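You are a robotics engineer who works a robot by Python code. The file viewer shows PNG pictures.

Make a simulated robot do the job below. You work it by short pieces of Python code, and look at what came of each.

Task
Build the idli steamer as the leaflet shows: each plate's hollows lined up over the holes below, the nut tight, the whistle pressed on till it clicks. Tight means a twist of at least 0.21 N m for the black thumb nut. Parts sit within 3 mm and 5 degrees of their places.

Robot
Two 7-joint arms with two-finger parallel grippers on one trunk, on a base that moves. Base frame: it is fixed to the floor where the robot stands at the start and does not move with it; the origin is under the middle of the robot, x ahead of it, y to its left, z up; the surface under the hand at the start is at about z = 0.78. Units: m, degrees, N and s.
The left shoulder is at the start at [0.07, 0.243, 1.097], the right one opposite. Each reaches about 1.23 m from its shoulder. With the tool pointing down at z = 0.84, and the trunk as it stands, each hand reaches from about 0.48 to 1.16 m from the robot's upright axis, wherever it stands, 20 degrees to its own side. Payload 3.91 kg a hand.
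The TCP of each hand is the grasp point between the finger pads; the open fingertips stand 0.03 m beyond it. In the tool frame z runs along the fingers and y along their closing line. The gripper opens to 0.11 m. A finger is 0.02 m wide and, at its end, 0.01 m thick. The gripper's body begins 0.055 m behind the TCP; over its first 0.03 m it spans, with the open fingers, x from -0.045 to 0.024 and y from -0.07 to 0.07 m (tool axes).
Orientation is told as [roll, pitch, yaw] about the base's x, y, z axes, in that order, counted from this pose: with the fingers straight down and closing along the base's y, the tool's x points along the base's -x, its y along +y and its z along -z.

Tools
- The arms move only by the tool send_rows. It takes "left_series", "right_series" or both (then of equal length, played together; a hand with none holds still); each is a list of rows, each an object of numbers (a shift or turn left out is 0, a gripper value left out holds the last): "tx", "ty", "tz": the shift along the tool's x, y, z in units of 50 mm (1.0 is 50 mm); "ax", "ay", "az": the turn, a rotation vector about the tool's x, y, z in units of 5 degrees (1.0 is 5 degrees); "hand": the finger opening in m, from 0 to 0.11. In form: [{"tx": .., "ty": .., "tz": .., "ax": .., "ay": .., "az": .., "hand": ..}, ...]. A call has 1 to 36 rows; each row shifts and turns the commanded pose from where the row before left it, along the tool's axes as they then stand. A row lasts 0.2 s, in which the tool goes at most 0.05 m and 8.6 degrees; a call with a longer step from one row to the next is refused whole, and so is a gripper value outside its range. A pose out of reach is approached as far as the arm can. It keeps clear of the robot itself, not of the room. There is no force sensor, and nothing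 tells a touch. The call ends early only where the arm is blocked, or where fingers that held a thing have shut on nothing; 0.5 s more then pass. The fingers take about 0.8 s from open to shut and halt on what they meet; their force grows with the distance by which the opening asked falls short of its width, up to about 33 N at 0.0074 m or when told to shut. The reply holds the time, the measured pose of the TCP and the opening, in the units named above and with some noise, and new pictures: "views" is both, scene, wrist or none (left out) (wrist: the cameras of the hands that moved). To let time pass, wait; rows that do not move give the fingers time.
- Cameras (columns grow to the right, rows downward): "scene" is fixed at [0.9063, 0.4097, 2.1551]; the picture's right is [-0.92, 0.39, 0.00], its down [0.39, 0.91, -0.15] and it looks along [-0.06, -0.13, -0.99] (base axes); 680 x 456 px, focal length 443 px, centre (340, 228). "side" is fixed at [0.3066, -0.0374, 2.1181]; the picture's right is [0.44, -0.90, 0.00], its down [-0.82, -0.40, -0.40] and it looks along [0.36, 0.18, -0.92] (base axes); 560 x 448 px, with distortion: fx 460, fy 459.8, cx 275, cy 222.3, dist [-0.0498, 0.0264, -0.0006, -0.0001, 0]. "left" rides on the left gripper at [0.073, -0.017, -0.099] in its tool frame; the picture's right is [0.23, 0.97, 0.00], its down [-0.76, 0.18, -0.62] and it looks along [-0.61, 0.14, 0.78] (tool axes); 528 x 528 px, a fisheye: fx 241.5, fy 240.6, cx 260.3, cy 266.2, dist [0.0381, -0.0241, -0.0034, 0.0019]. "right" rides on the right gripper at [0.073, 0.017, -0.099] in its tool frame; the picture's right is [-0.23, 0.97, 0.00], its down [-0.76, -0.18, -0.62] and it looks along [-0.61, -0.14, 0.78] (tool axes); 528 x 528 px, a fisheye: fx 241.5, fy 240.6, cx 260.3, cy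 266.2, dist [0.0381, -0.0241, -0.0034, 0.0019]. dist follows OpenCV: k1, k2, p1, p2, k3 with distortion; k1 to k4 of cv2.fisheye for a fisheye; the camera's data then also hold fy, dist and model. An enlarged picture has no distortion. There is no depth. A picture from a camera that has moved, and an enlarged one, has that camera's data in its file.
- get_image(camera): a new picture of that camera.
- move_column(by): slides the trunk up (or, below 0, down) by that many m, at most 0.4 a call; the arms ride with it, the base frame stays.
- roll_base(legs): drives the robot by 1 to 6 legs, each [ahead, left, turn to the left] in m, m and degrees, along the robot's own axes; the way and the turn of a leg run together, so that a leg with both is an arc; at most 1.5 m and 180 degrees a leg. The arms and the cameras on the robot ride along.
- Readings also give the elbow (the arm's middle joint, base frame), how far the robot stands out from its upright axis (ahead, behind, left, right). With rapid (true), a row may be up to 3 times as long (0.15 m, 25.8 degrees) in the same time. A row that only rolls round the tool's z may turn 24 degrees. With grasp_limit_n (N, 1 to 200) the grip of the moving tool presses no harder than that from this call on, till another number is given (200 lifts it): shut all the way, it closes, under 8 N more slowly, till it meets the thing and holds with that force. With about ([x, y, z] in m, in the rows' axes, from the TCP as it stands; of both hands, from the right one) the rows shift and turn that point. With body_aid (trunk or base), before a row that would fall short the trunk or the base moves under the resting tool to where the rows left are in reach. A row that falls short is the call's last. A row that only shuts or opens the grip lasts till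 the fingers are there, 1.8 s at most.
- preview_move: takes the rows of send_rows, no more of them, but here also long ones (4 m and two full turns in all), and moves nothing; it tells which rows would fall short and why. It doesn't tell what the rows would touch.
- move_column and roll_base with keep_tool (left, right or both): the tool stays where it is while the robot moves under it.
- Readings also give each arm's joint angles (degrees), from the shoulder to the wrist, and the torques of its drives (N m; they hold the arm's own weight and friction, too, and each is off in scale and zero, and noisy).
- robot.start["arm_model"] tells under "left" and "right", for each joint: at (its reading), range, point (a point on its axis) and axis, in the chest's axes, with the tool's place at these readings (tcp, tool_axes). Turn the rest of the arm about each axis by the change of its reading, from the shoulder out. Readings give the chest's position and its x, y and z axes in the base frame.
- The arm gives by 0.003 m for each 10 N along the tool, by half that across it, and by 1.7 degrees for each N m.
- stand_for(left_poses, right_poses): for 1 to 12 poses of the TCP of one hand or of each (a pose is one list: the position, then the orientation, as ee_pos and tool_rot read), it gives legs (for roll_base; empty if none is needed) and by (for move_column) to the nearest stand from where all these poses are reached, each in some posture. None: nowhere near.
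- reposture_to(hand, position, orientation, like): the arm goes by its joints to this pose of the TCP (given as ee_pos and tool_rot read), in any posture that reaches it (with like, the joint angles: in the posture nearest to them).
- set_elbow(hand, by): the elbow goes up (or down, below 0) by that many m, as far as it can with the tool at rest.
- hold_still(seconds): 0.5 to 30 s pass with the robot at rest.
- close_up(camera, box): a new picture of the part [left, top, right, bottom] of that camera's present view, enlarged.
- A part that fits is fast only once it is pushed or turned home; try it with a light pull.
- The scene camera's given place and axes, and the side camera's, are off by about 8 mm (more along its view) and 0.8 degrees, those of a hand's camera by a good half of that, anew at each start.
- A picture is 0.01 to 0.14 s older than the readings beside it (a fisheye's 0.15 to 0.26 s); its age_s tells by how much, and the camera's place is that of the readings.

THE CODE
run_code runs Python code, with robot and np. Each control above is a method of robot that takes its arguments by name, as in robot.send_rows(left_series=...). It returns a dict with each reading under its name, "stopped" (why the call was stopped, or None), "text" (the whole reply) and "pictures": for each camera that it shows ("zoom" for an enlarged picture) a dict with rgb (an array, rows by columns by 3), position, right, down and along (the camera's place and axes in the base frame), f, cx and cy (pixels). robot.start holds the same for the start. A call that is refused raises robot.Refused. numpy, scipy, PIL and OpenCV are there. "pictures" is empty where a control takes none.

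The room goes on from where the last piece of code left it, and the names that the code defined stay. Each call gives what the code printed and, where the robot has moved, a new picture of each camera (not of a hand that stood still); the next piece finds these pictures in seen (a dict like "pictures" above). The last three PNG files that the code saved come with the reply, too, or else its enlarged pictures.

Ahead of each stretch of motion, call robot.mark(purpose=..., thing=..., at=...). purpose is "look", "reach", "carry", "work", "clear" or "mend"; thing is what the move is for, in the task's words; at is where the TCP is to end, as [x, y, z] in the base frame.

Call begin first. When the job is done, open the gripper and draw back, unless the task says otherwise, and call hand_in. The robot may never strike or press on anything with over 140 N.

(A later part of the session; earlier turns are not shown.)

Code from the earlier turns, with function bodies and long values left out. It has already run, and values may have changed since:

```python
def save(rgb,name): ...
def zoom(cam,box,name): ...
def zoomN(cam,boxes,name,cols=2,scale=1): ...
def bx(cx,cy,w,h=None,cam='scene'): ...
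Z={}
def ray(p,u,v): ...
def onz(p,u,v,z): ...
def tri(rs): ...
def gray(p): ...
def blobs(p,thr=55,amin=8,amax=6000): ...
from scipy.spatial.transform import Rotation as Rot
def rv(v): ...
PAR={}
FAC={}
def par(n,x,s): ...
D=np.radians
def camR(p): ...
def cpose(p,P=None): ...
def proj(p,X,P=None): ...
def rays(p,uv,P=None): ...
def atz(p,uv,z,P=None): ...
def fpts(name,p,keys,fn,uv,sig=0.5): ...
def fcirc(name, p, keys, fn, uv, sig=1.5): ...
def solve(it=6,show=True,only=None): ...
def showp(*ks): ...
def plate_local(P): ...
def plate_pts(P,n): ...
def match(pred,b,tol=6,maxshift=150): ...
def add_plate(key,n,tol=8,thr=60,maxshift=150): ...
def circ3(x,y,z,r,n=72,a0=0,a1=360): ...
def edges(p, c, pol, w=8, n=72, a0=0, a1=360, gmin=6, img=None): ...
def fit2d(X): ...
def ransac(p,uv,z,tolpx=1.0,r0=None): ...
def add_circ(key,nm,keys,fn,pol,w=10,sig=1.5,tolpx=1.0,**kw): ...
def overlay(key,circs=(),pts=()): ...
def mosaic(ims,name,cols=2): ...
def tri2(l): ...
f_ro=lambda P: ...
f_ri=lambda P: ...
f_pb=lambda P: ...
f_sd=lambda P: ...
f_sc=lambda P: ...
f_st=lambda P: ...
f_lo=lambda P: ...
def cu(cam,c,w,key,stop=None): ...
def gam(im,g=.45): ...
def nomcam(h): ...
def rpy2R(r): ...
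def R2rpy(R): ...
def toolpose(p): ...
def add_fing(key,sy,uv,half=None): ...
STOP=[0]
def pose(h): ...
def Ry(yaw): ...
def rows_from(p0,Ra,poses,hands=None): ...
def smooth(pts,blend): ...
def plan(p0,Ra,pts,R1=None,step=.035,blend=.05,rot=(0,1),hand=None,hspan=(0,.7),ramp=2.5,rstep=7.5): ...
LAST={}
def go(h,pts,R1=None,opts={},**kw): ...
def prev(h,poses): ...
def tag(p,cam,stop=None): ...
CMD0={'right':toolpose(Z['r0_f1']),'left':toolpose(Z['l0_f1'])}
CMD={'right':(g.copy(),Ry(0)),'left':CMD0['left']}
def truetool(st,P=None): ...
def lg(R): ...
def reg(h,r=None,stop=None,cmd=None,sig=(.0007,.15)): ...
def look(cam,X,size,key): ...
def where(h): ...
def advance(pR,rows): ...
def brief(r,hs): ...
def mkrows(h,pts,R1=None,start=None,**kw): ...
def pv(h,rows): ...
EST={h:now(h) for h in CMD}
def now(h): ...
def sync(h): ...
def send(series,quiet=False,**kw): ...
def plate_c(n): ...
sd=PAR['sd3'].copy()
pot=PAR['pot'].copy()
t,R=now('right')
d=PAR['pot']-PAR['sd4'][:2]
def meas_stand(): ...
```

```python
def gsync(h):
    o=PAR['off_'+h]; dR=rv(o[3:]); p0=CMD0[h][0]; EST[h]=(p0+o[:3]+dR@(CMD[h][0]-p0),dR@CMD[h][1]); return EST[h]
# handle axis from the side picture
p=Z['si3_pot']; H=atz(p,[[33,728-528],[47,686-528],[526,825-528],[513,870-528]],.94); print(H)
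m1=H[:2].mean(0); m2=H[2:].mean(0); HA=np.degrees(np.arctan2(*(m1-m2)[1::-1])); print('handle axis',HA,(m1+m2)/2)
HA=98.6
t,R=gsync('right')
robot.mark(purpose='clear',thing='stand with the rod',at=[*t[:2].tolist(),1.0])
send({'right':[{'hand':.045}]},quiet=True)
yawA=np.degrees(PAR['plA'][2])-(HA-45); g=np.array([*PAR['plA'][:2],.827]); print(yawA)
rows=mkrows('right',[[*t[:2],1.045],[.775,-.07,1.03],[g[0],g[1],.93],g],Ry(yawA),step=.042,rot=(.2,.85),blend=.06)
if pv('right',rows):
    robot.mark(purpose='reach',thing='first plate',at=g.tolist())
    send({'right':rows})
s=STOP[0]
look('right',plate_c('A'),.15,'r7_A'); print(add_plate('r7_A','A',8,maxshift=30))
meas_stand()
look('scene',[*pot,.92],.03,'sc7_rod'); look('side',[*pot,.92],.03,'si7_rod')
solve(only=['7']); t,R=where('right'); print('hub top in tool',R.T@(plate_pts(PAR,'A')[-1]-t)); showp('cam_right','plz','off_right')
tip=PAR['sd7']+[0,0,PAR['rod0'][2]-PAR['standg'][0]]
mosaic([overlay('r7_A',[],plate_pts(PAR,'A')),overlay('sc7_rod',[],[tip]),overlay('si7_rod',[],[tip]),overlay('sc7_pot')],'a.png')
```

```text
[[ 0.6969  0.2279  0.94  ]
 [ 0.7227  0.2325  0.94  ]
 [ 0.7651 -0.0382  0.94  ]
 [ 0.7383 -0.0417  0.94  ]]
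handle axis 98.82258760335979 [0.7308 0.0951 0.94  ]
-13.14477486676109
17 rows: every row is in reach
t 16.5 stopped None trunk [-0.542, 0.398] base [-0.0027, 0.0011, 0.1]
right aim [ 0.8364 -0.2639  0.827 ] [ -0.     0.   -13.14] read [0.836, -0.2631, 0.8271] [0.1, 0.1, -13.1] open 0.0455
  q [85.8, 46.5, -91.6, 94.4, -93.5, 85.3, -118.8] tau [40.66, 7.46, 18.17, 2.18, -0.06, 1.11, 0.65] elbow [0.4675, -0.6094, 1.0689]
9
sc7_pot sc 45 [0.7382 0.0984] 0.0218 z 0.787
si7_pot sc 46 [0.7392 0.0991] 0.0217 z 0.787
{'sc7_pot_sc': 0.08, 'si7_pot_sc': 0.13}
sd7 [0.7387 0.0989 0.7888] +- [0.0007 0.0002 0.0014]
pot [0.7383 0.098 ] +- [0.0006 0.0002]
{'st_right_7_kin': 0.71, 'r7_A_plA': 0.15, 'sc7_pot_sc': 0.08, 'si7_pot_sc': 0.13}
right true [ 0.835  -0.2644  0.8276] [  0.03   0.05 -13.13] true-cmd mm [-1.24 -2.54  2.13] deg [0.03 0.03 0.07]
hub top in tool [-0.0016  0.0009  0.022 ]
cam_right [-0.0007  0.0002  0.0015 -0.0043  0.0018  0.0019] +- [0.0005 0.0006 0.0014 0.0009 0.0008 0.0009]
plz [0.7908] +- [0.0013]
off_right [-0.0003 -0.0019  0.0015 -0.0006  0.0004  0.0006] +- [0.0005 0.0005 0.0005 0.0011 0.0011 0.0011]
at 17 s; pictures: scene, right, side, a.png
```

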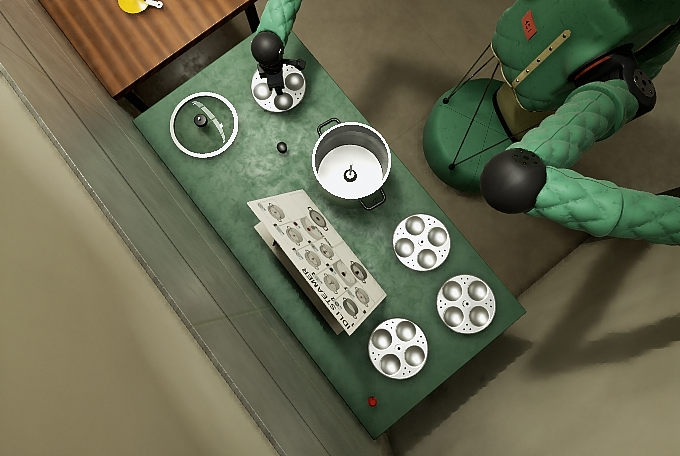

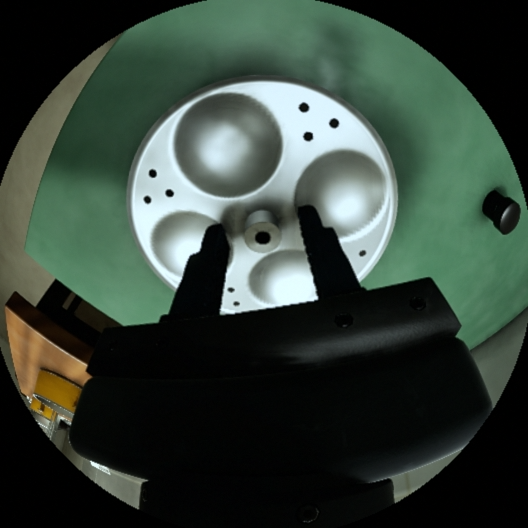

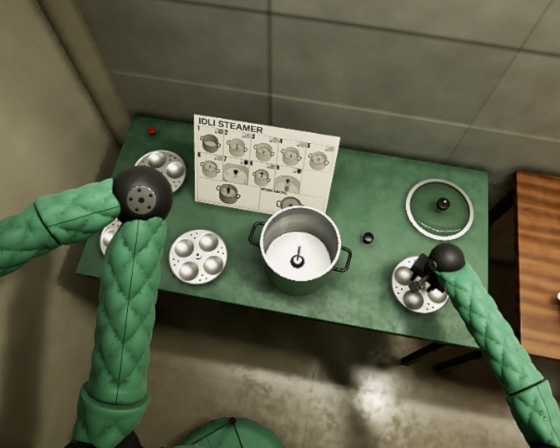

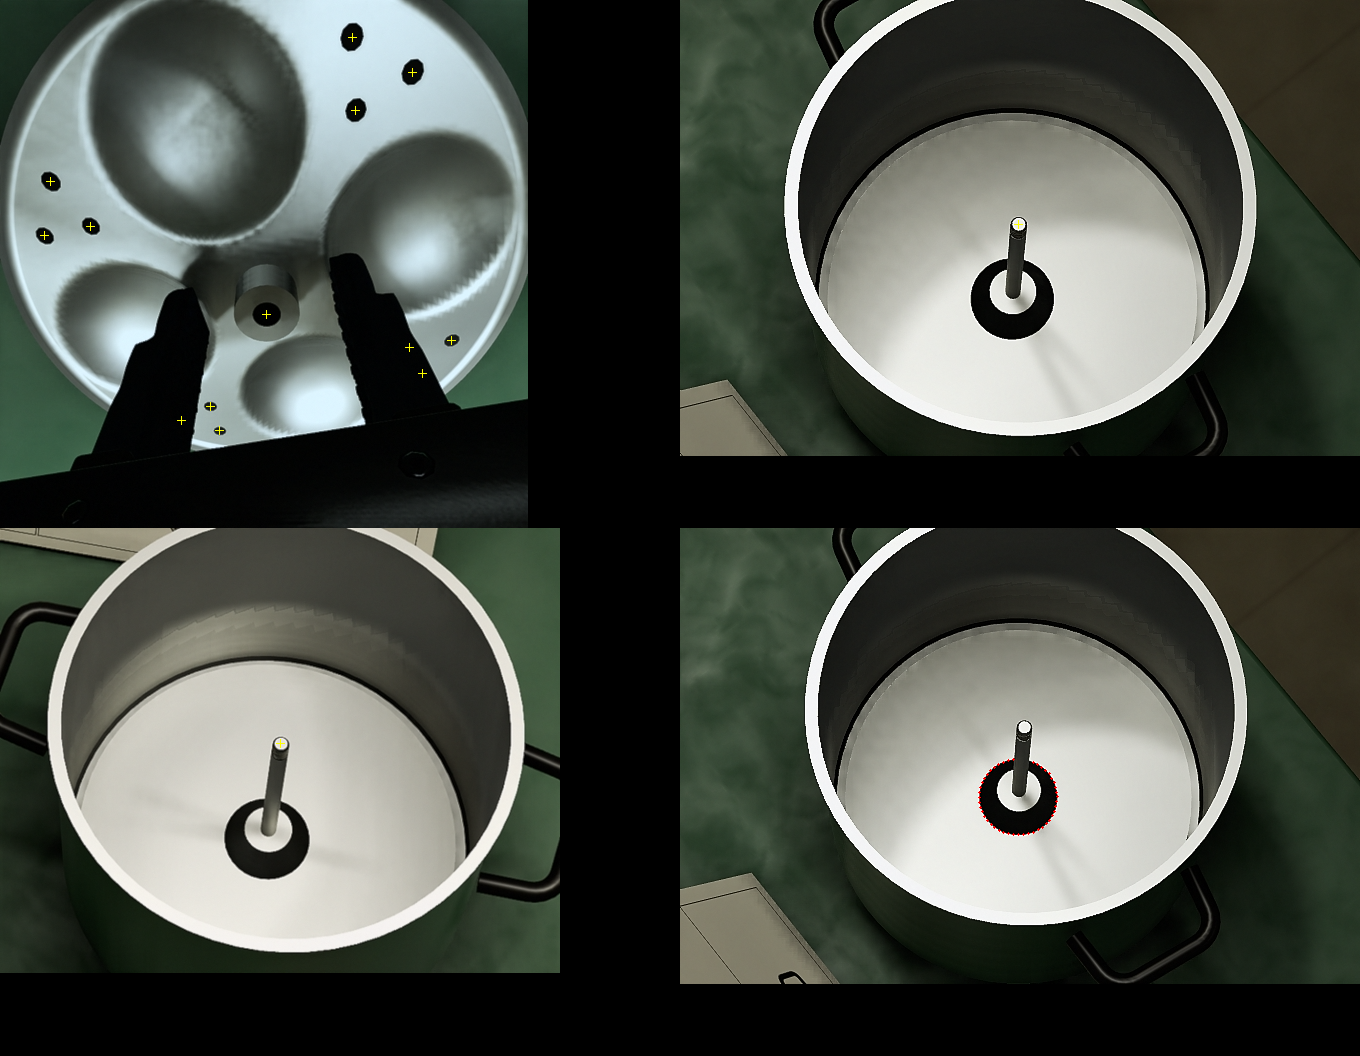

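```python
look('right',[.9015,-.066,.793],.025,'r7_nut')
ROD=tip.copy(); print(ROD)
send({'right':[{'hand':0}]},quiet=True); print(LAST['right_opening'])
t,R=gsync('right')
tg=np.array([ROD[0]-.0016,ROD[1],.980])
rows=mkrows('right',[[t[0],t[1],.90],[.80,-.15,1.05],[*tg[:2],1.06],tg],Ry(0),step=.038,rot=(.1,.8),blend=[.05,.06,.04],ramp=3)
if pv('right',rows):
    robot.mark(purpose='carry',thing='first plate',at=[*tg[:2].tolist(),.876])
    send({'right':rows})
from scipy.optimize import least_squares
def fit_plate(keys,c0,yaw0,thr=70,tol=7,maxshift=40,level=False,verbose=True):
    L=plate_local(PAR); x=np.r_[c0,0,0,D(yaw0)]
    pts=lambda x:L@(rv([x[3],x[4],0])@rv([0,0,x[5]])).T+x[:3]
    B={k:blobs(Z[k],thr) for k in keys}; x0=x.copy()
    for it in range(2):
        obs=[]
        for k in keys:
            if len(B[k])==0: continue
            i,j=match(proj(Z[k],pts(x)),B[k],tol if it==0 else 2.5,maxshift if it==0 else 3)
            if len(i)>=(2 if it==0 else 1): obs.append((k,i,B[k][j,:2]))
        f=lambda x:np.concatenate([(proj(Z[k],pts(x)[i])-uv).ravel() for k,i,uv in obs]+[x[3:5]*(1e4 if level else 1),(x-x0)[:3]*5])
        s=least_squares(f,x,loss='soft_l1',f_scale=.3,x_scale=.01); x=s.x
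    if verbose: print('plate',[(k,len(i)) for k,i,_ in obs],'c',x[:3],'tilt',np.degrees(x[3:5]).round(2),'yaw',round(np.degrees(x[5]),2),'rms',np.sqrt(np.mean(s.fun**2)).round(3))
    return x,pts(x)
def see_plate(c0,yaw0,h=None,**kw):
    s=STOP[0]; ks=['sc%d_p'%s,'si%d_p'%s]; look('scene',c0,.2,ks[0]); look('side',c0,.2,ks[1])
    x,P=fit_plate(ks,c0,yaw0,**kw); ims=[overlay(k,[],P) for k in ks]
    bot=x[:3]+rv([x[3],x[4],0])@[0,0,-.011]; print('plate bottom - rod tip mm',((bot-ROD)*1e3).round(2))
    if h:
        k='%s%d_p'%(h[0],s); look(h,c0,.15,k); y,Q=fit_plate([k],c0,yaw0,tol=12); ims.append(overlay(k,[],Q))
        t,R=truetool(Z[k]['stop']); print('hub top in tool',R.T@(Q[-1]-t))
    mosaic(ims,'a.png'); return x,bot
x,bot=see_plate([*ROD[:2],tg[2]-.0368],53.6,'right')
save(gam(Z['r7_nut']['rgb']),'b.png')
```

```text
[0.7387 0.0989 0.9272]
0.0209
18 rows: every row is in reach
t 22.2 stopped None trunk [-0.542, 0.398] base [-0.0027, 0.0011, 0.1]
right aim [0.7371 0.0989 0.98  ] [-0. -0.  0.] read [0.7374, 0.0979, 0.98] [0.1, -0.1, 0.1] open 0.0209
  q [95.6, 19.2, -88.1, 97.3, -84.8, 92.7, -101.8] tau [43.99, 5.48, 18.8, -0.02, -0.04, 1.07, 0.67] elbow [0.5909, -0.3859, 1.1485]
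plate [('sc9_p', 9), ('si9_p', 5)] c [0.7391 0.0991 0.9439] tilt [ 0.02 -0.35] yaw 53.91 rms 0.048
plate bottom - rod tip mm [0.45 0.17 5.72]
plate [('r9_p', 9)] c [0.7392 0.0995 0.9427] tilt [ 0.15 -0.41] yaw 53.81 rms 0.03
hub top in tool [-0.0014  0.0009  0.0218]
at 22 s; pictures: scene, right, side, a.png, b.png
```

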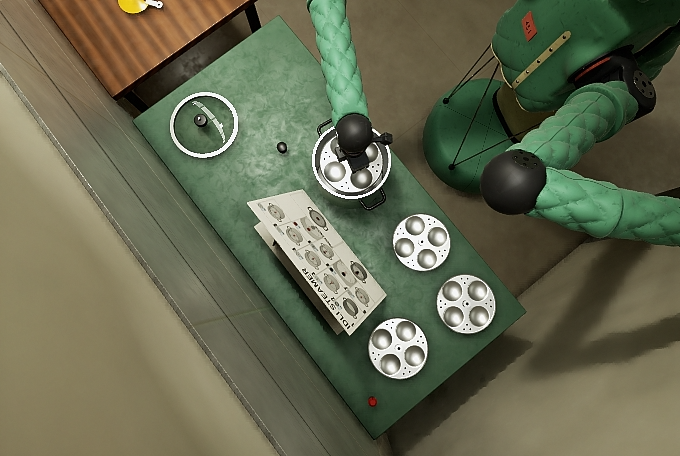

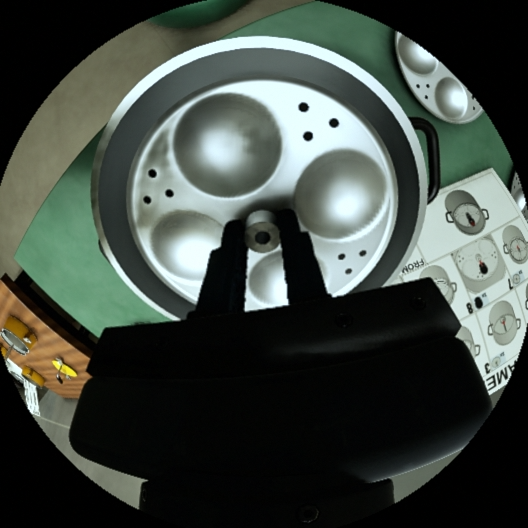

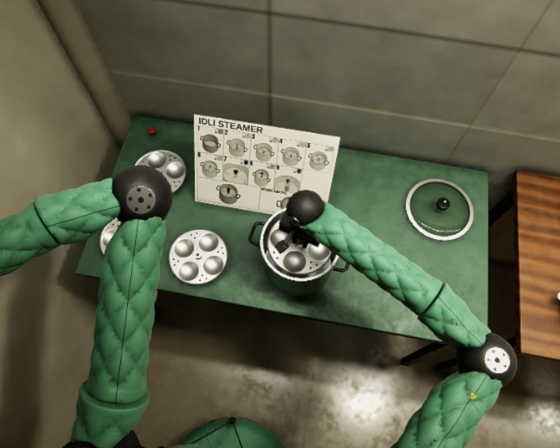

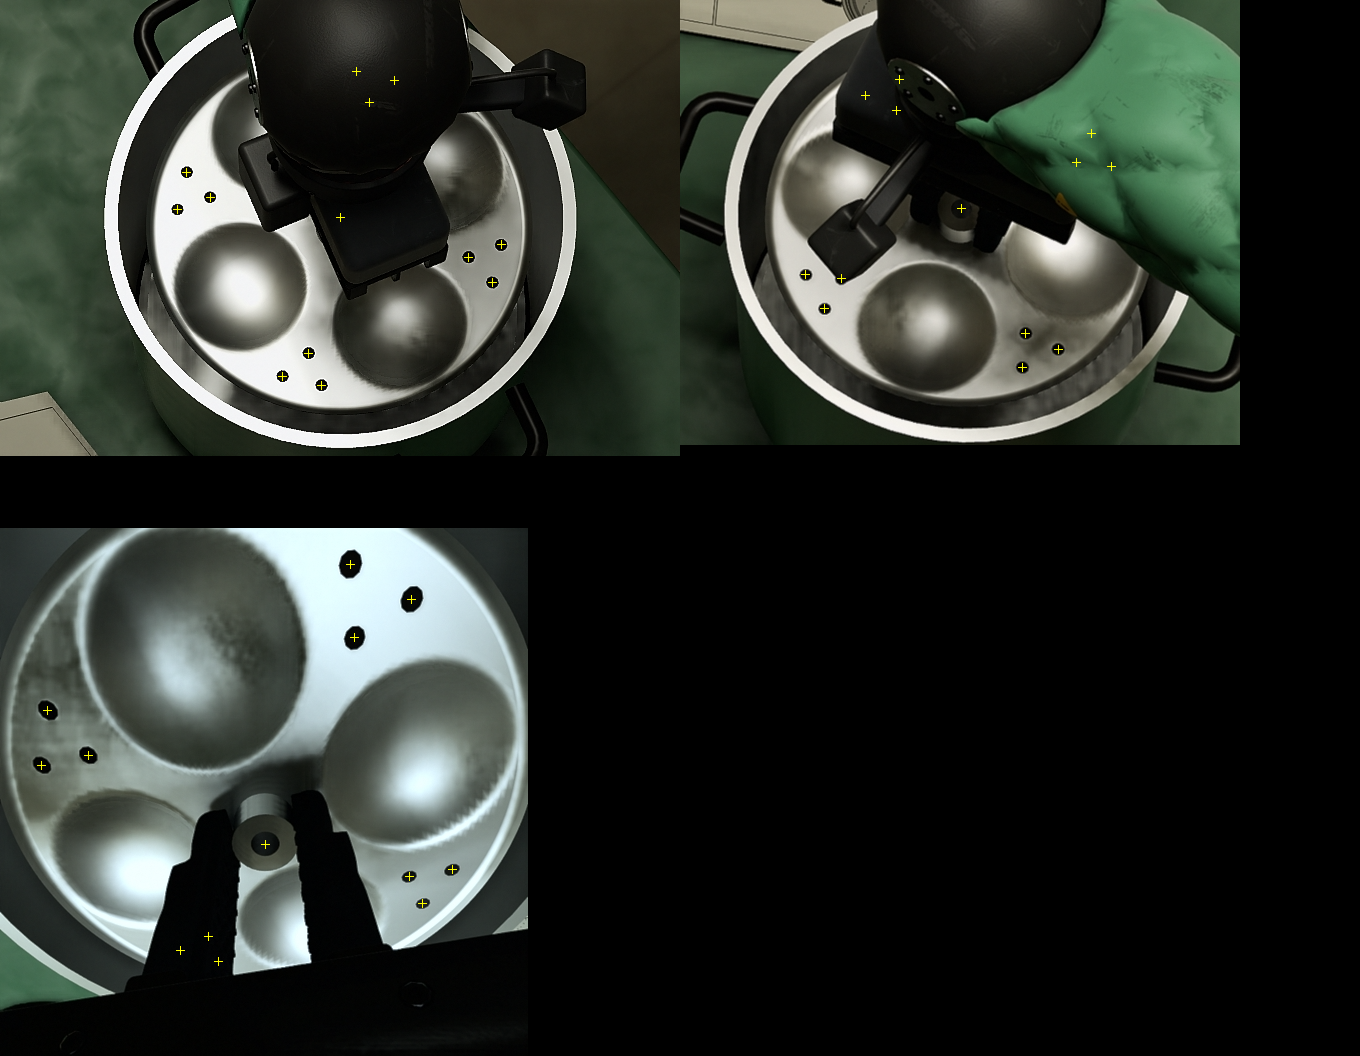

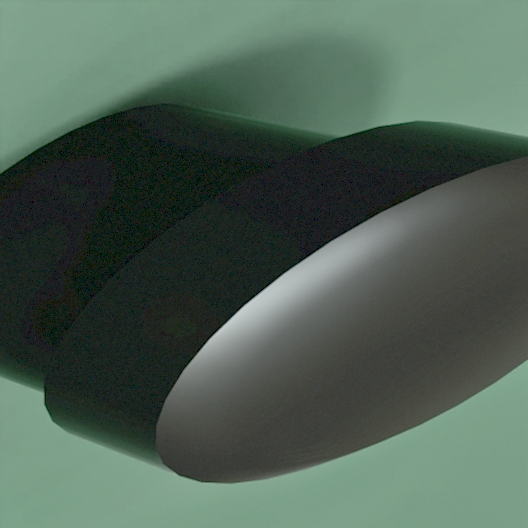

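```python
t,R=now('right'); d=(ROD-bot)[:2]
send({'right':mkrows('right',[t+[*d,-.004],t+[*d,-.014]],R,step=.006,blend=.002,ramp=1.5)})
x,bot=see_plate(x[:3]+[0,0,-.014],53.6,'right')
```

```text
t 23.5 stopped None trunk [-0.542, 0.398] base [-0.0027, 0.0011, 0.1]
right aim [0.7367 0.0987 0.966 ] [-0. -0.  0.] read [0.7384, 0.0988, 0.9668] [0.1, -0.1, 0.1] open 0.0209
  q [94.9, 19.3, -88.6, 97.7, -85.7, 92.0, -101.7] tau [43.93, 5.75, 19.07, 0.39, -0.1, 1.02, 0.56] elbow [0.5909, -0.3849, 1.1398]
plate [('sc10_p', 9), ('si10_p', 3)] c [0.7382 0.0994 0.9307] tilt [ 0.04 -0.45] yaw 53.94 rms 0.072
plate bottom - rod tip mm [-0.4   0.54 -7.5 ]
plate [('r10_p', 9)] c [0.7388 0.1    0.9288] tilt [ 0.08 -0.49] yaw 53.88 rms 0.038
hub top in tool [-0.0014  0.0009  0.0218]
at 24 s; pictures: scene, right, side, a.png
```

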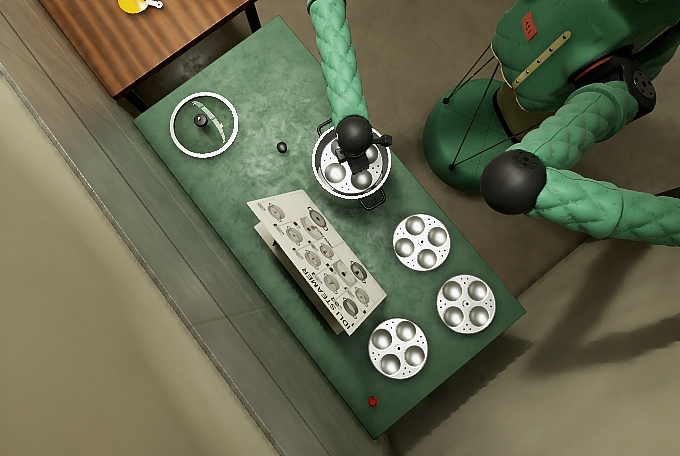

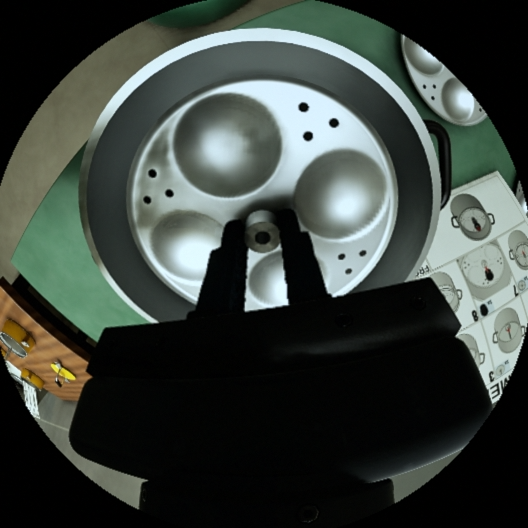

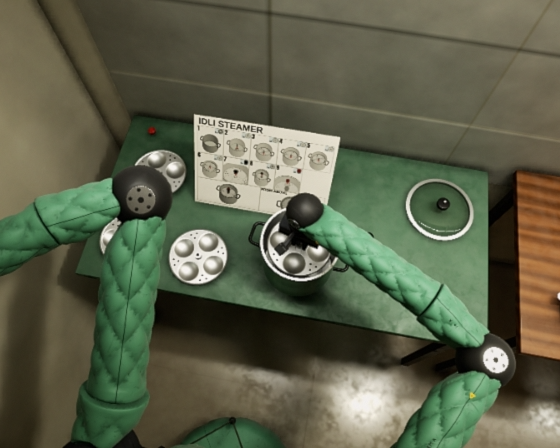

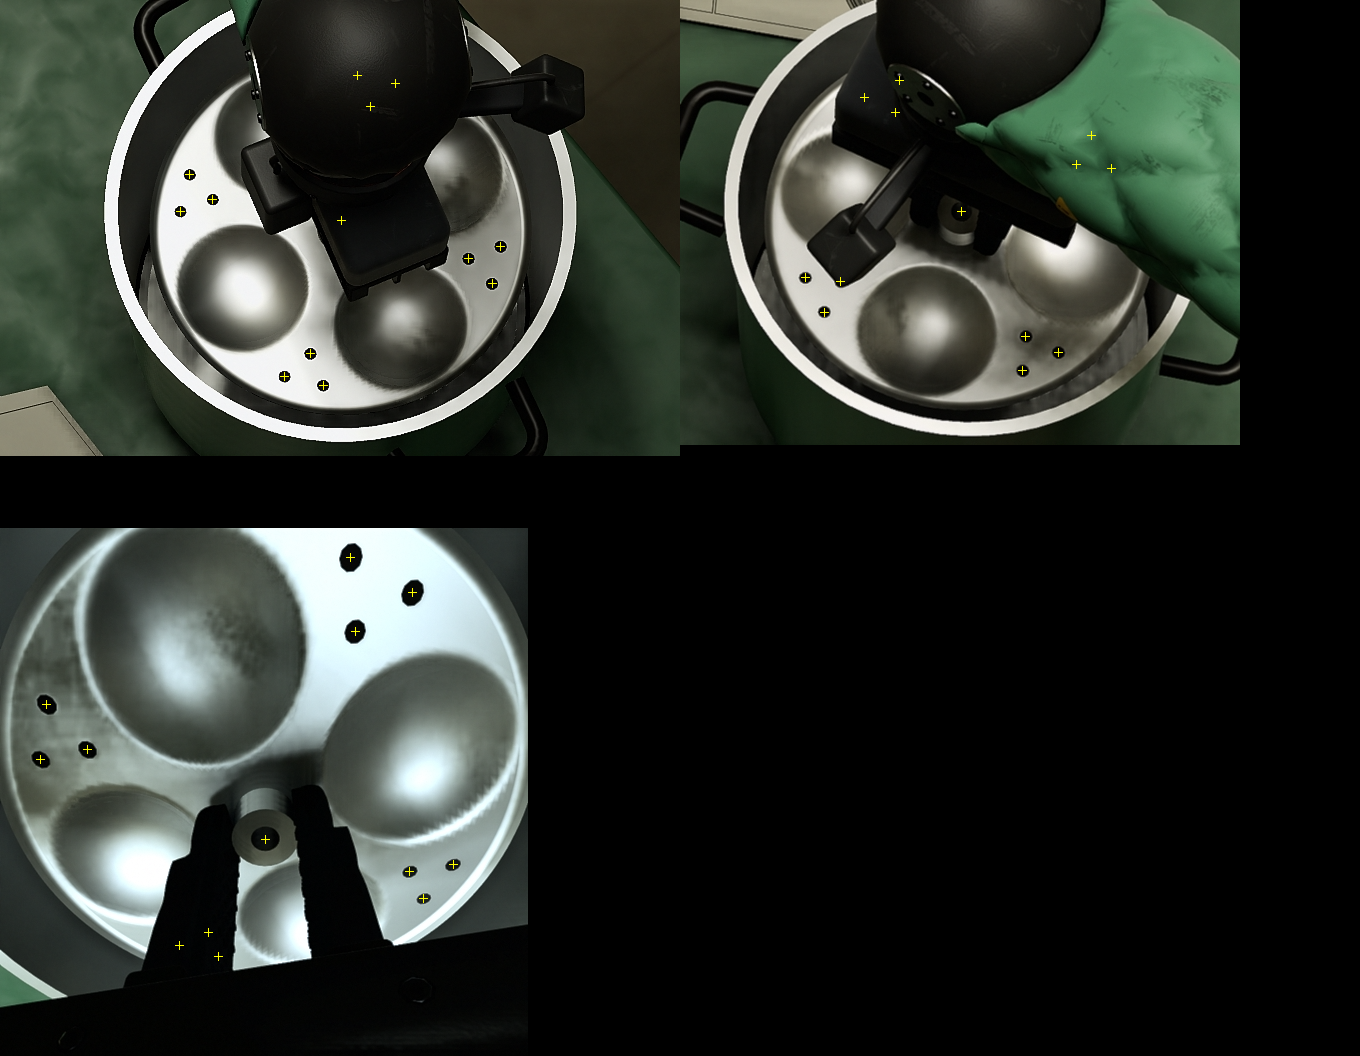

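```python
t,R=now('right')
send({'right':mkrows('right',[t+[0.0003,-.0005,-.092]],R,step=.016,ramp=2)})
x,bot=see_plate(x[:3]+[0,0,-.092],53.6,'right')
```

```text
t 25.4 stopped None trunk [-0.542, 0.398] base [-0.0027, 0.0011, 0.1]
right aim [0.737  0.0982 0.874 ] [-0. -0.  0.] read [0.7369, 0.0982, 0.8747] [0.1, -0.1, 0.1] open 0.0209
  q [90.0, 19.3, -92.5, 98.0, -91.0, 87.1, -101.5] tau [44.95, 6.18, 19.32, 1.96, -0.14, 0.93, 0.64] elbow [0.5955, -0.388, 1.0967]
plate [('sc11_p', 9), ('si11_p', 1)] c [0.7382 0.0989 0.8387] tilt [ 0.77 -1.  ] yaw 53.96 rms 0.235
plate bottom - rod tip mm [ -0.36   0.16 -99.46]
plate [('r11_p', 6)] c [0.7377 0.0998 0.8369] tilt [ 0.04 -0.3 ] yaw 53.96 rms 0.022
hub top in tool [-0.0014  0.0009  0.0218]
at 25 s; pictures: scene, right, side, a.png
```

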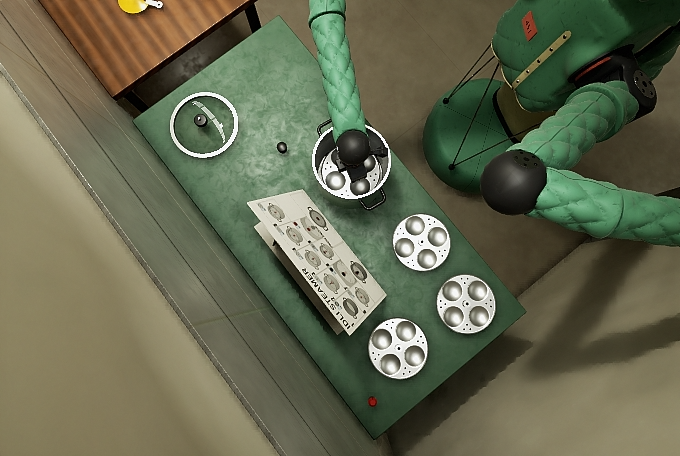

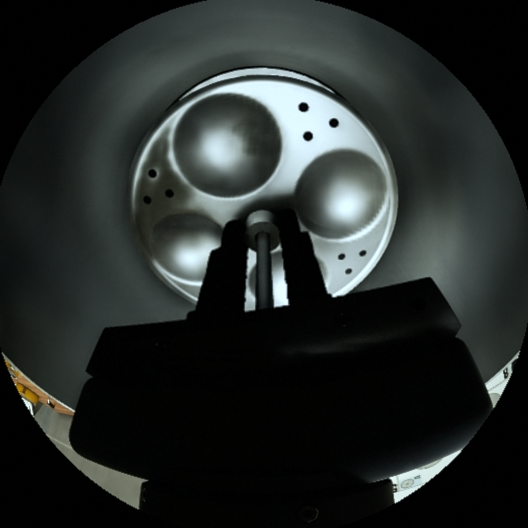

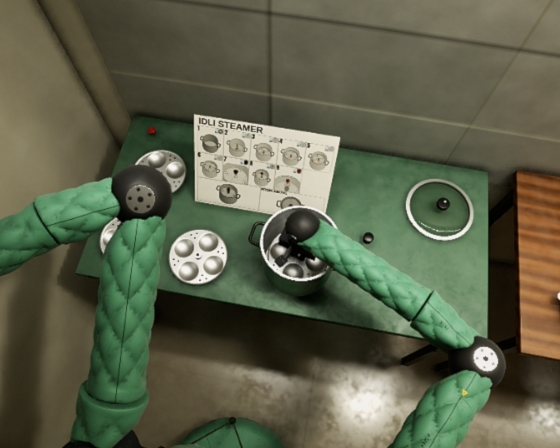

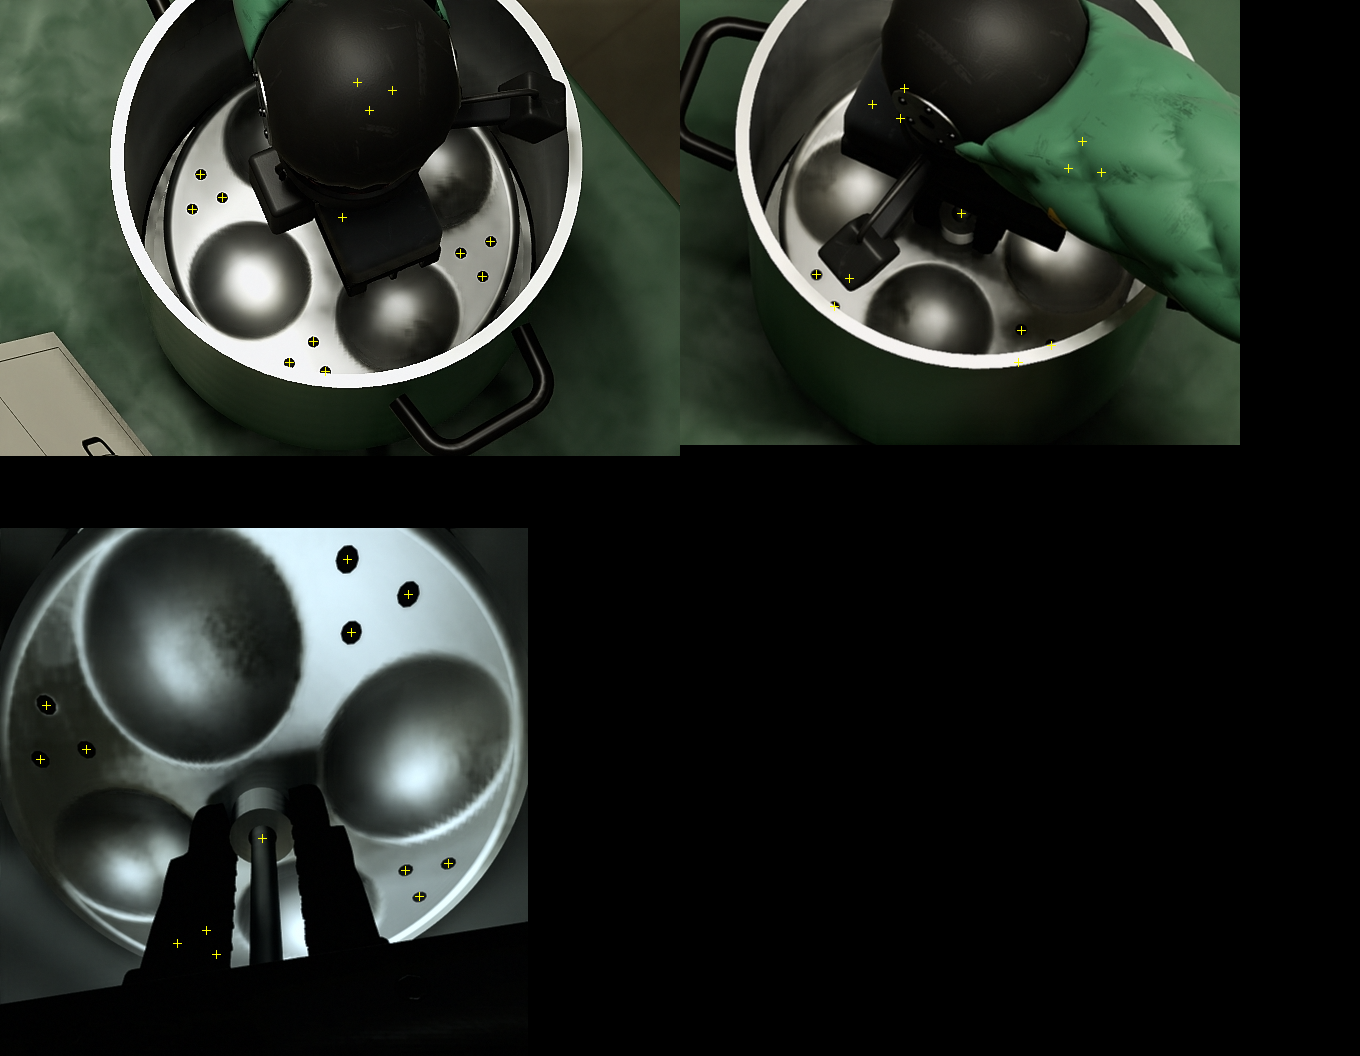

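```python
robot.mark(purpose='clear',thing='first plate',at=[.88,-.15,1.03])
send({'right':[{'hand':.032},{'tx':0}]})
x,bot=see_plate([*ROD[:2],.815],53.9,'right',level=True)
p=robot.start['pictures']['left']; print('wall foot (left cam)',[onz(p,u,v,0) for u,v in [(284,50),(286,120),(287,200),(289,260)]])
print('wall foot (scene)',atz(Z['sc0'],[[525,290],[590,238],[650,195]],0))
def fk(h,q,chest=None):
    m=robot.start['arm_model'][h]; R=np.eye(3); t=np.zeros(3); pts=[];axs=[]
    for a,p,q0,qi in zip(m['axis'],m['point'],m['at'],q):
        a=np.array(a)/np.linalg.norm(a);p=np.array(p); pts.append(R@p+t); axs.append(R@a); Ri=rv(a*D(qi-q0)); t=t+R@(p-Ri@p); R=R@Ri
    C=np.array(LAST['chest axes']).T; c=np.array(LAST['chest position'])
    return C@(R@m['tcp']+t)+c, C@R@np.array(m['tool_axes']).T, np.array(pts)@C.T+c, np.array(axs)@C.T
print(fk('right',LAST['right_joint angles'])[0],LAST['chest axes'],LAST['chest position'])
gsync('left')
for n,yaw in [('B',32),('B',-13),('C',14.5),('D',-13),('C',-30.5)]:
    g=np.array([*PAR['pl'+n][:2],.826])
    for mid in ([.45,.62,1.1],[.55,.6,1.05]):
        print(n,yaw,mid,end=' '); pv('left',mkrows('left',[mid,[*g[:2],.95],g],Ry(yaw),step=.045,blend=.12))
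```

```text
t 26.4 stopped None trunk [-0.542, 0.398] base [-0.0027, 0.0011, 0.1]
right aim [0.737  0.0982 0.874 ] [-0. -0.  0.] read [0.7367, 0.0969, 0.8758] [0.1, -0.1, 0.2] open 0.0318
  q [90.0, 19.4, -92.5, 98.0, -90.9, 87.2, -101.5] tau [43.25, 5.09, 18.48, 1.39, -0.05, 1.02, 0.6] elbow [0.5918, -0.3882, 1.097]
plate [('sc12_p', 7), ('si12_p', 1)] c [0.7387 0.0991 0.8175] tilt [0. 0.] yaw 53.91 rms 0.224
plate bottom - rod tip mm [  -0.06    0.2  -120.71]
plate [('r12_p', 6)] c [0.738  0.0998 0.8158] tilt [0.02 0.06] yaw 53.81 rms 0.016
hub top in tool [-0.0019  0.0016  0.0438]
wall foot (left cam) [array([-0.2402,  0.6706,  0.    ]), array([0.1131, 0.7695, 0.    ]), array([0.5405, 0.8936, 0.    ]), array([0.9462, 1.0285, 0.    ])]
wall foot (scene) [[ 0.0869  0.7618  0.    ]
 [-0.3154  0.6583  0.    ]
 [-0.6865  0.5822  0.    ]]
[0.7303 0.095  0.8831] [[1.0, 0.0, -0.0091], [0.0, 1.0, -0.0022], [0.0091, 0.0022, 1.0]] [0.0109, 0.0019, 1.0958]
B 32 [0.45, 0.62, 1.1] 19 rows: left hand would fall short: row 11, 12, 13, 14, 15, 16, 17, 18, 19 (row 11: the arm would meet the other arm; short by 0.01 m and 0.0 degrees; another posture of the arm reaches the last pose; with body_aid the robot looks for a place from which the rows are in reach)
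B 32 [0.55, 0.6, 1.05] 20 rows: left hand would fall short: row 13, 17, 18 (row 13: the arm would meet the robot's body; short by 0.032 m and 1.0 degrees; another posture of the arm reaches the last pose; with body_aid the robot looks for a place from which the rows are in reach)
B -13 [0.45, 0.62, 1.1] 19 rows: left hand would fall short: row 15, 16, 17 (row 15: the arm would meet the robot's body; short by 0.036 m and 1.0 degrees; another posture of the arm reaches the last pose; with body_aid the robot looks for a place from which the rows are in reach)
B -13 [0.55, 0.6, 1.05] 20 rows: left hand would fall short: row 16, 17, 18 (row 16: the arm would meet the robot's body; short by 0.021 m and 0.0 degrees; another posture of the arm reaches the last pose; with body_aid the robot looks for a place from which the rows are in reach)
C 14.5 [0.45, 0.62, 1.1] 17 rows: every row is in reach
C 14.5 [0.55, 0.6, 1.05] 17 rows: every row is in reach
D -13 [0.45, 0.62, 1.1] 21 rows: every row is in reach
D -13 [0.55, 0.6, 1.05] 21 rows: every row is in reach
C -30.5 [0.45, 0.62, 1.1] 17 rows: every row is in reach
C -30.5 [0.55, 0.6, 1.05] 17 rows: every row is in reach
at 26 s; pictures: scene, right, side, a.png
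```

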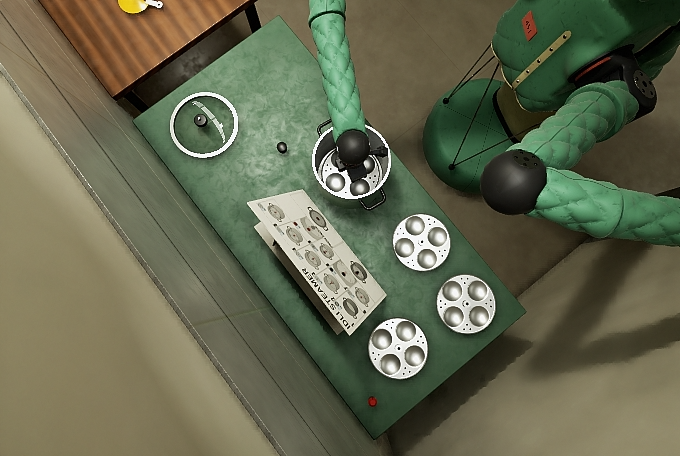

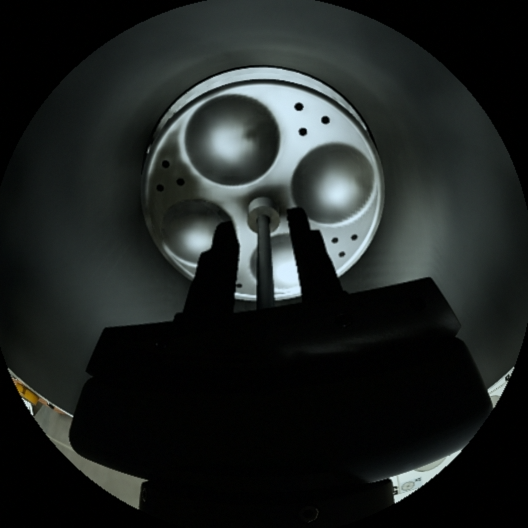

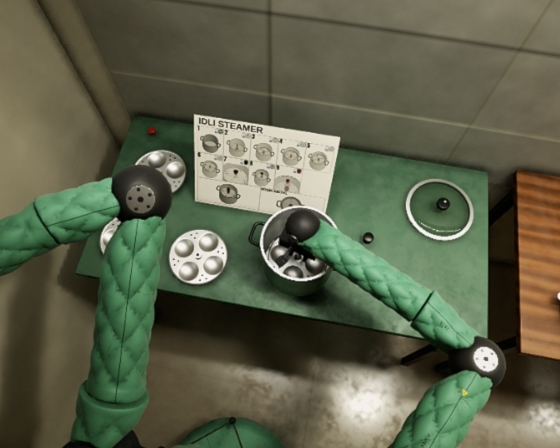

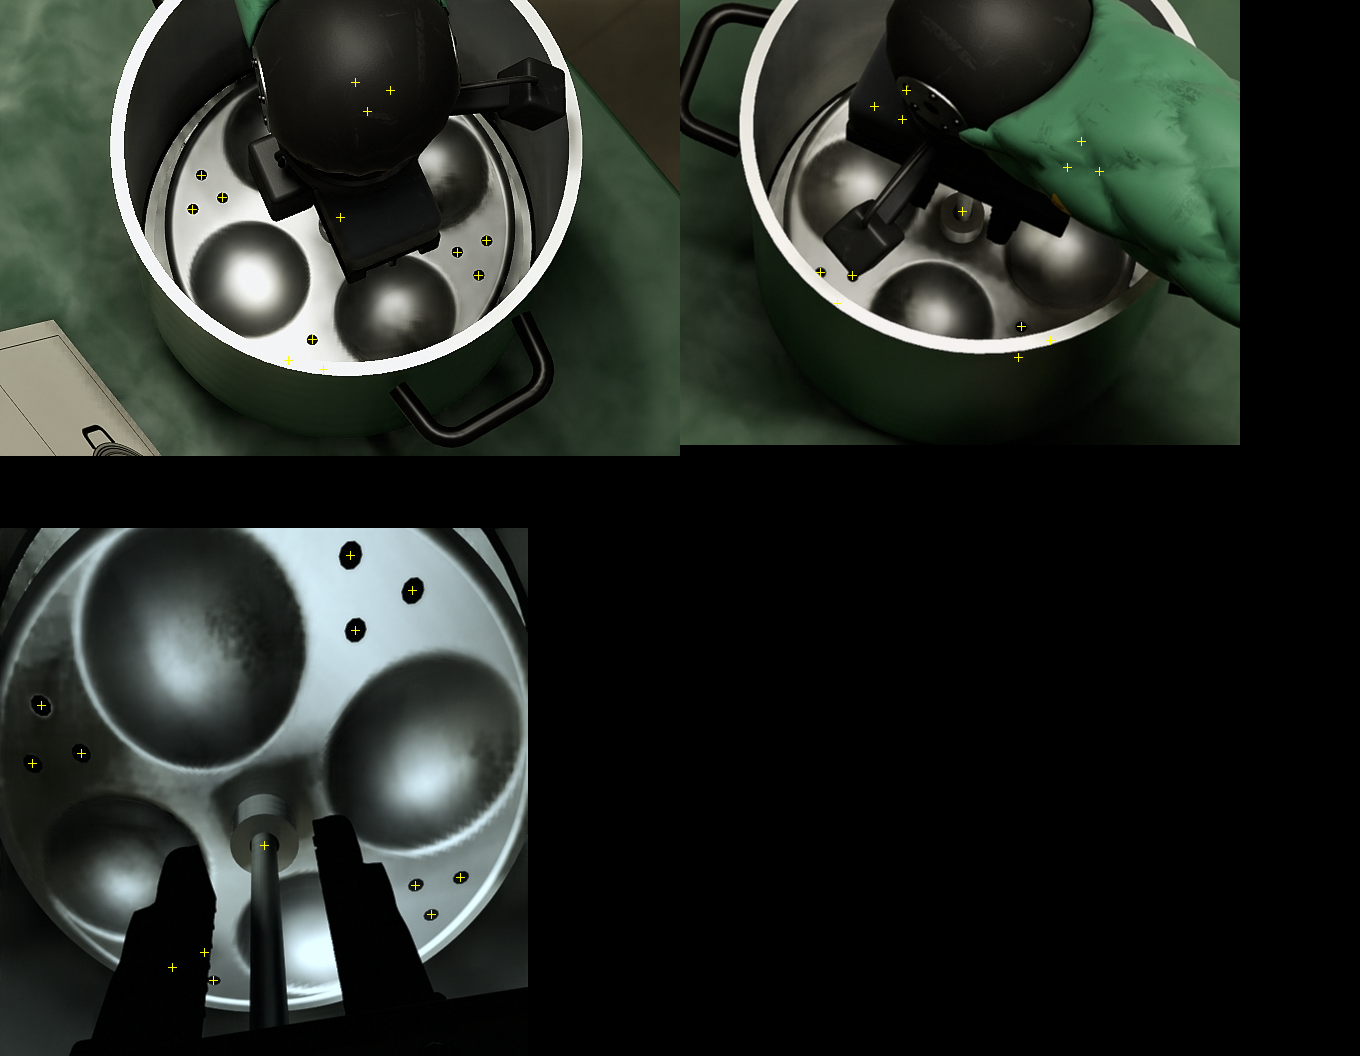

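```python
def fk(h,q):
    m=robot.start['arm_model'][h]; R=np.eye(3); t=np.zeros(3); pts=[];axs=[]
    for a,p,q0,qi in zip(m['axis'],m['point'],m['at'],q):
        a=np.array(a)/np.linalg.norm(a);p=np.array(p); pts.append(R@p+t); axs.append(R@a); Ri=rv(a*D(qi-q0)); t=t+R@(p-Ri@p); R=R@Ri
    C=rv([0,.0171,0]); c=np.array([.0195,.002,1.095]) if h=='right' else np.array([.02,.003,1.093])
    return C@(R@m['tcp']+t)+c, C@R@np.array(m['tool_axes']).T, np.array(pts)@C.T+c, np.array(axs)@C.T
def jac(h,q):
    t,R,P,A=fk(h,q); return t,R,P,np.r_[np.cross(A,t-P).T,A.T]
def track(h,q,poses,sub=4):
    q=np.array(q,float); out=[]
    for p,Q in poses:
        for k in range(sub+2):
            t,R,P,J=jac(h,q); e=np.r_[p-t,Rot.from_matrix(Q@R.T).as_rotvec()]/max(sub-k,1)
            q+=np.degrees(J.T@np.linalg.solve(J@J.T+1e-5*np.eye(6),e))
        out.append(q.copy())
    return np.array(out)
def sim(h,q,pts,yaw,**kw):
    t,R,_,_=fk(h,q); R=Rot.from_matrix(R).as_matrix(); return track(h,q,plan(t,R,pts,Ry(yaw),**kw)[0])
q=robot.start['right_joint angles']
for pts,yaw in [([[1.0,-.004,1.035],[1.0375,-.002,.99],[1.0375,-.002,.915]],0),([[1.0375,-.006,.97],[.995,-.03,1.128],[.87,.005,1.128],[*pot,1.128],[*pot,1.103]],0),([[*pot,.923]],0),([[*pot,1.045],[.775,-.07,1.03],[.836,-.264,.93],[.836,-.264,.827]],-13),([[.836,-.264,.9],[.8,-.15,1.05],[*pot,1.06],[*pot,.98]],0),([[*pot,.874]],0)]:
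    q=sim('right',q,pts,yaw)[-1]; print(q.round(1))
wall=lambda P:(0.737+0.285*np.asarray(P)[...,0]-np.asarray(P)[...,1])*.962
RNG=np.array(robot.start['arm_model']['left']['range'])
def ik(h,p,yaw,j3,q0):
    def f(x):
        q=np.r_[x[:2],j3,x[2:]]; t,R,_,_=fk(h,q); return np.r_[t-p,.3*Rot.from_matrix(Ry(yaw)@R.T).as_rotvec()]
    s=least_squares(f,np.delete(np.array(q0,float),2)); return np.r_[s.x[:2],j3,s.x[2:]],np.abs(s.fun).max()
TG={n:np.array([*PAR['pl'+n][:2],.826]) for n in 'BCD'}; TG['wh']=np.array([.943,.749,.815]); TG['pot']=np.array([*pot,1.06]); TG['potlow']=np.array([*pot,.88])
for n,p in TG.items():
    q=[90,40,-90,90,-90,90,-90]
    for j3 in [-90,-110,-125,-140]:
        q,e=ik('left',p,0,j3,q); E=fk('left',q)[2][3]; print(n,q.round(0),round(e,4),E.round(3),'wall',wall(E).round(3),((q>RNG[:,0])&(q<RNG[:,1])).all())
```

```text
[  86.2    7.2  -77.3   45.6 -101.6   95.7 -142.7]
[  91.3   15.3  -69.5   93.5  -87.9  110.7 -101.3]
[  81.    17.8  -76.5   97.6  -97.7  101.7 -102.1]
[  73.3   45.5  -73.9   94.6 -101.7   94.6 -120.1]
[  84.3   17.3  -74.3   97.   -94.4  104.5 -101.6]
[  78.5   18.2  -78.6   97.5 -100.5   99.  -102.6]
B [  82.   72.  -90.  123.  -96.   85. -128.] 0.0 [0.284 0.745 1.065] wall 0.07 True
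B [ 100.   71. -110.  123.  -94.   79. -128.] 0.0 [0.292 0.742 1.116] wall 0.075 True
B [ 112.   68. -125.  123.  -91.   73. -127.] 0.0 [0.3   0.735 1.159] wall 0.084 True
B [ 124.   64. -140.  123.  -88.   66. -127.] 0.0 [0.312 0.718 1.215] wall 0.103 True
C [  81.   90.  -90.  116.  -94.   82. -154.] 0.0 [0.112 0.785 1.09 ] wall -0.015 True
C [ 102.   90. -110.  116.  -94.   82. -154.] 0.0 [0.112 0.785 1.088] wall -0.015 True
C [ 117.   91. -125.  116.  -94.   82. -154.] 0.0 [0.112 0.785 1.087] wall -0.015 True
C [ 132.   91. -140.  116.  -94.   82. -154.] 0.0 [0.112 0.785 1.085] wall -0.015 True
D [  84.   67.  -90.   82.  -91.   84. -165.] 0.0 [0.322 0.728 1.069] wall 0.097 True
D [  98.   66. -110.   82.  -85.   78. -166.] 0.0 [0.329 0.725 1.117] wall 0.102 True
D [ 109.   64. -125.   82.  -79.   73. -166.] 0.0 [0.337 0.716 1.156] wall 0.112 True
D [ 118.   60. -140.   82.  -72.   67. -168.] 0.0 [0.351 0.701 1.201] wall 0.131 True
wh [  85.   49.  -90.   40.  -89.   84. -190.] 0.0 [0.46  0.629 1.055] wall 0.23 False
wh [  92.   48. -110.   40.  -74.   79. -190.] 0.0 [0.466 0.624 1.092] wall 0.236 False
wh [  97.   47. -125.   40.  -63.   75. -192.] 0.0 [0.474 0.615 1.118] wall 0.247 False
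wh [ 101.   44. -140.   40.  -50.   71. -195.] 0.0 [0.485 0.6   1.143] wall 0.265 False
pot [ 104.   38.  -90.  105.  -78.   95. -112.] 0.0 [0.518 0.545 1.198] wall 0.327 True
pot [ 119.   36. -110.  105.  -68.   82. -116.] 0.0 [0.489 0.529 1.306] wall 0.334 True
pot [ 130.   31. -125.  105.  -59.   72. -121.] 0.0 [0.462 0.493 1.387] wall 0.362 True
pot [ 141.   22. -140.  105.  -46.   61. -130.] 0.0 [0.428 0.426 1.467] wall 0.417 True
potlow [  88.   39.  -90.  108.  -92.   89. -111.] 0.0 [0.526 0.551 1.078] wall 0.323 True
potlow [ 104.   36. -110.  108.  -83.   76. -111.] 0.0 [0.526 0.536 1.19 ] wall 0.338 True
potlow [ 116.   31. -125.  108.  -74.   64. -114.] 0.0 [0.522 0.499 1.278] wall 0.372 True
potlow [ 126.   23. -140.  108.  -62.   52. -120.] 0.0 [0.51  0.431 1.366] wall 0.434 True
at 26 s; pictures: none, as the robot has not moved
```

```python
Y1=53.9
t,R=gsync('right'); yawB=np.degrees(PAR['plB'][2])-(Y1-45); g=np.array([*PAR['plB'][:2],.826]); print(yawB)
pts=[[*t[:2],1.035],[.675,.25,1.03],[g[0],g[1],.94],g]
rows=mkrows('right',pts,Ry(yawB),step=.042,rot=(.25,.85),blend=.05,hand=.045,hspan=(0,1))
pv('right',rows)
Q=sim('right',LAST['right_joint angles'],pts,yawB,step=.042,rot=(.25,.85),blend=.05)
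for q in Q[::2]:
    tt,R,P,_=fk('right',q); seg=P[3]+np.linspace(0,1,30)[:,None]*(P[5]-P[3])
    dr=np.hypot(np.maximum(np.linalg.norm(seg[:,:2]-pot,axis=1)-.109,0),np.maximum(seg[:,2]-.958,0)).min()
    print(tt.round(3),q.round(0),'forearm-pot',dr.round(3),'to left elbow',np.linalg.norm(seg-LAST['left_elbow'],axis=1).min().round(3))
```

```text
31.71472506740485
16 rows: every row is in reach
[0.737 0.096 0.89 ] [  91.   19.  -92.   98.  -90.   88. -101.] forearm-pot 0.122 to left elbow 0.439
[0.737 0.097 0.961] [  95.   19.  -89.   98.  -86.   91. -102.] forearm-pot 0.189 to left elbow 0.395
[0.727 0.123 1.031] [  98.   16.  -86.   96.  -82.   95. -102.] forearm-pot 0.248 to left elbow 0.337
[0.696 0.199 1.032] [  98.    9.  -86.   93.  -82.   95. -105.] forearm-pot 0.244 to left elbow 0.27
[0.665 0.272 1.013] [  98.    2.  -86.   90.  -83.   94. -109.] forearm-pot 0.226 to left elbow 0.229
[0.637 0.336 0.969] [  95.   -4.  -88.   87.  -85.   92. -113.] forearm-pot 0.192 to left elbow 0.236
[0.619 0.376 0.903] [  92.   -9.  -92.   84.  -88.   88. -119.] forearm-pot 0.143 to left elbow 0.288
[0.619 0.377 0.836] [  88.   -9.  -95.   84.  -92.   85. -119.] forearm-pot 0.092 to left elbow 0.35
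at 26 s; pictures: scene, side
```

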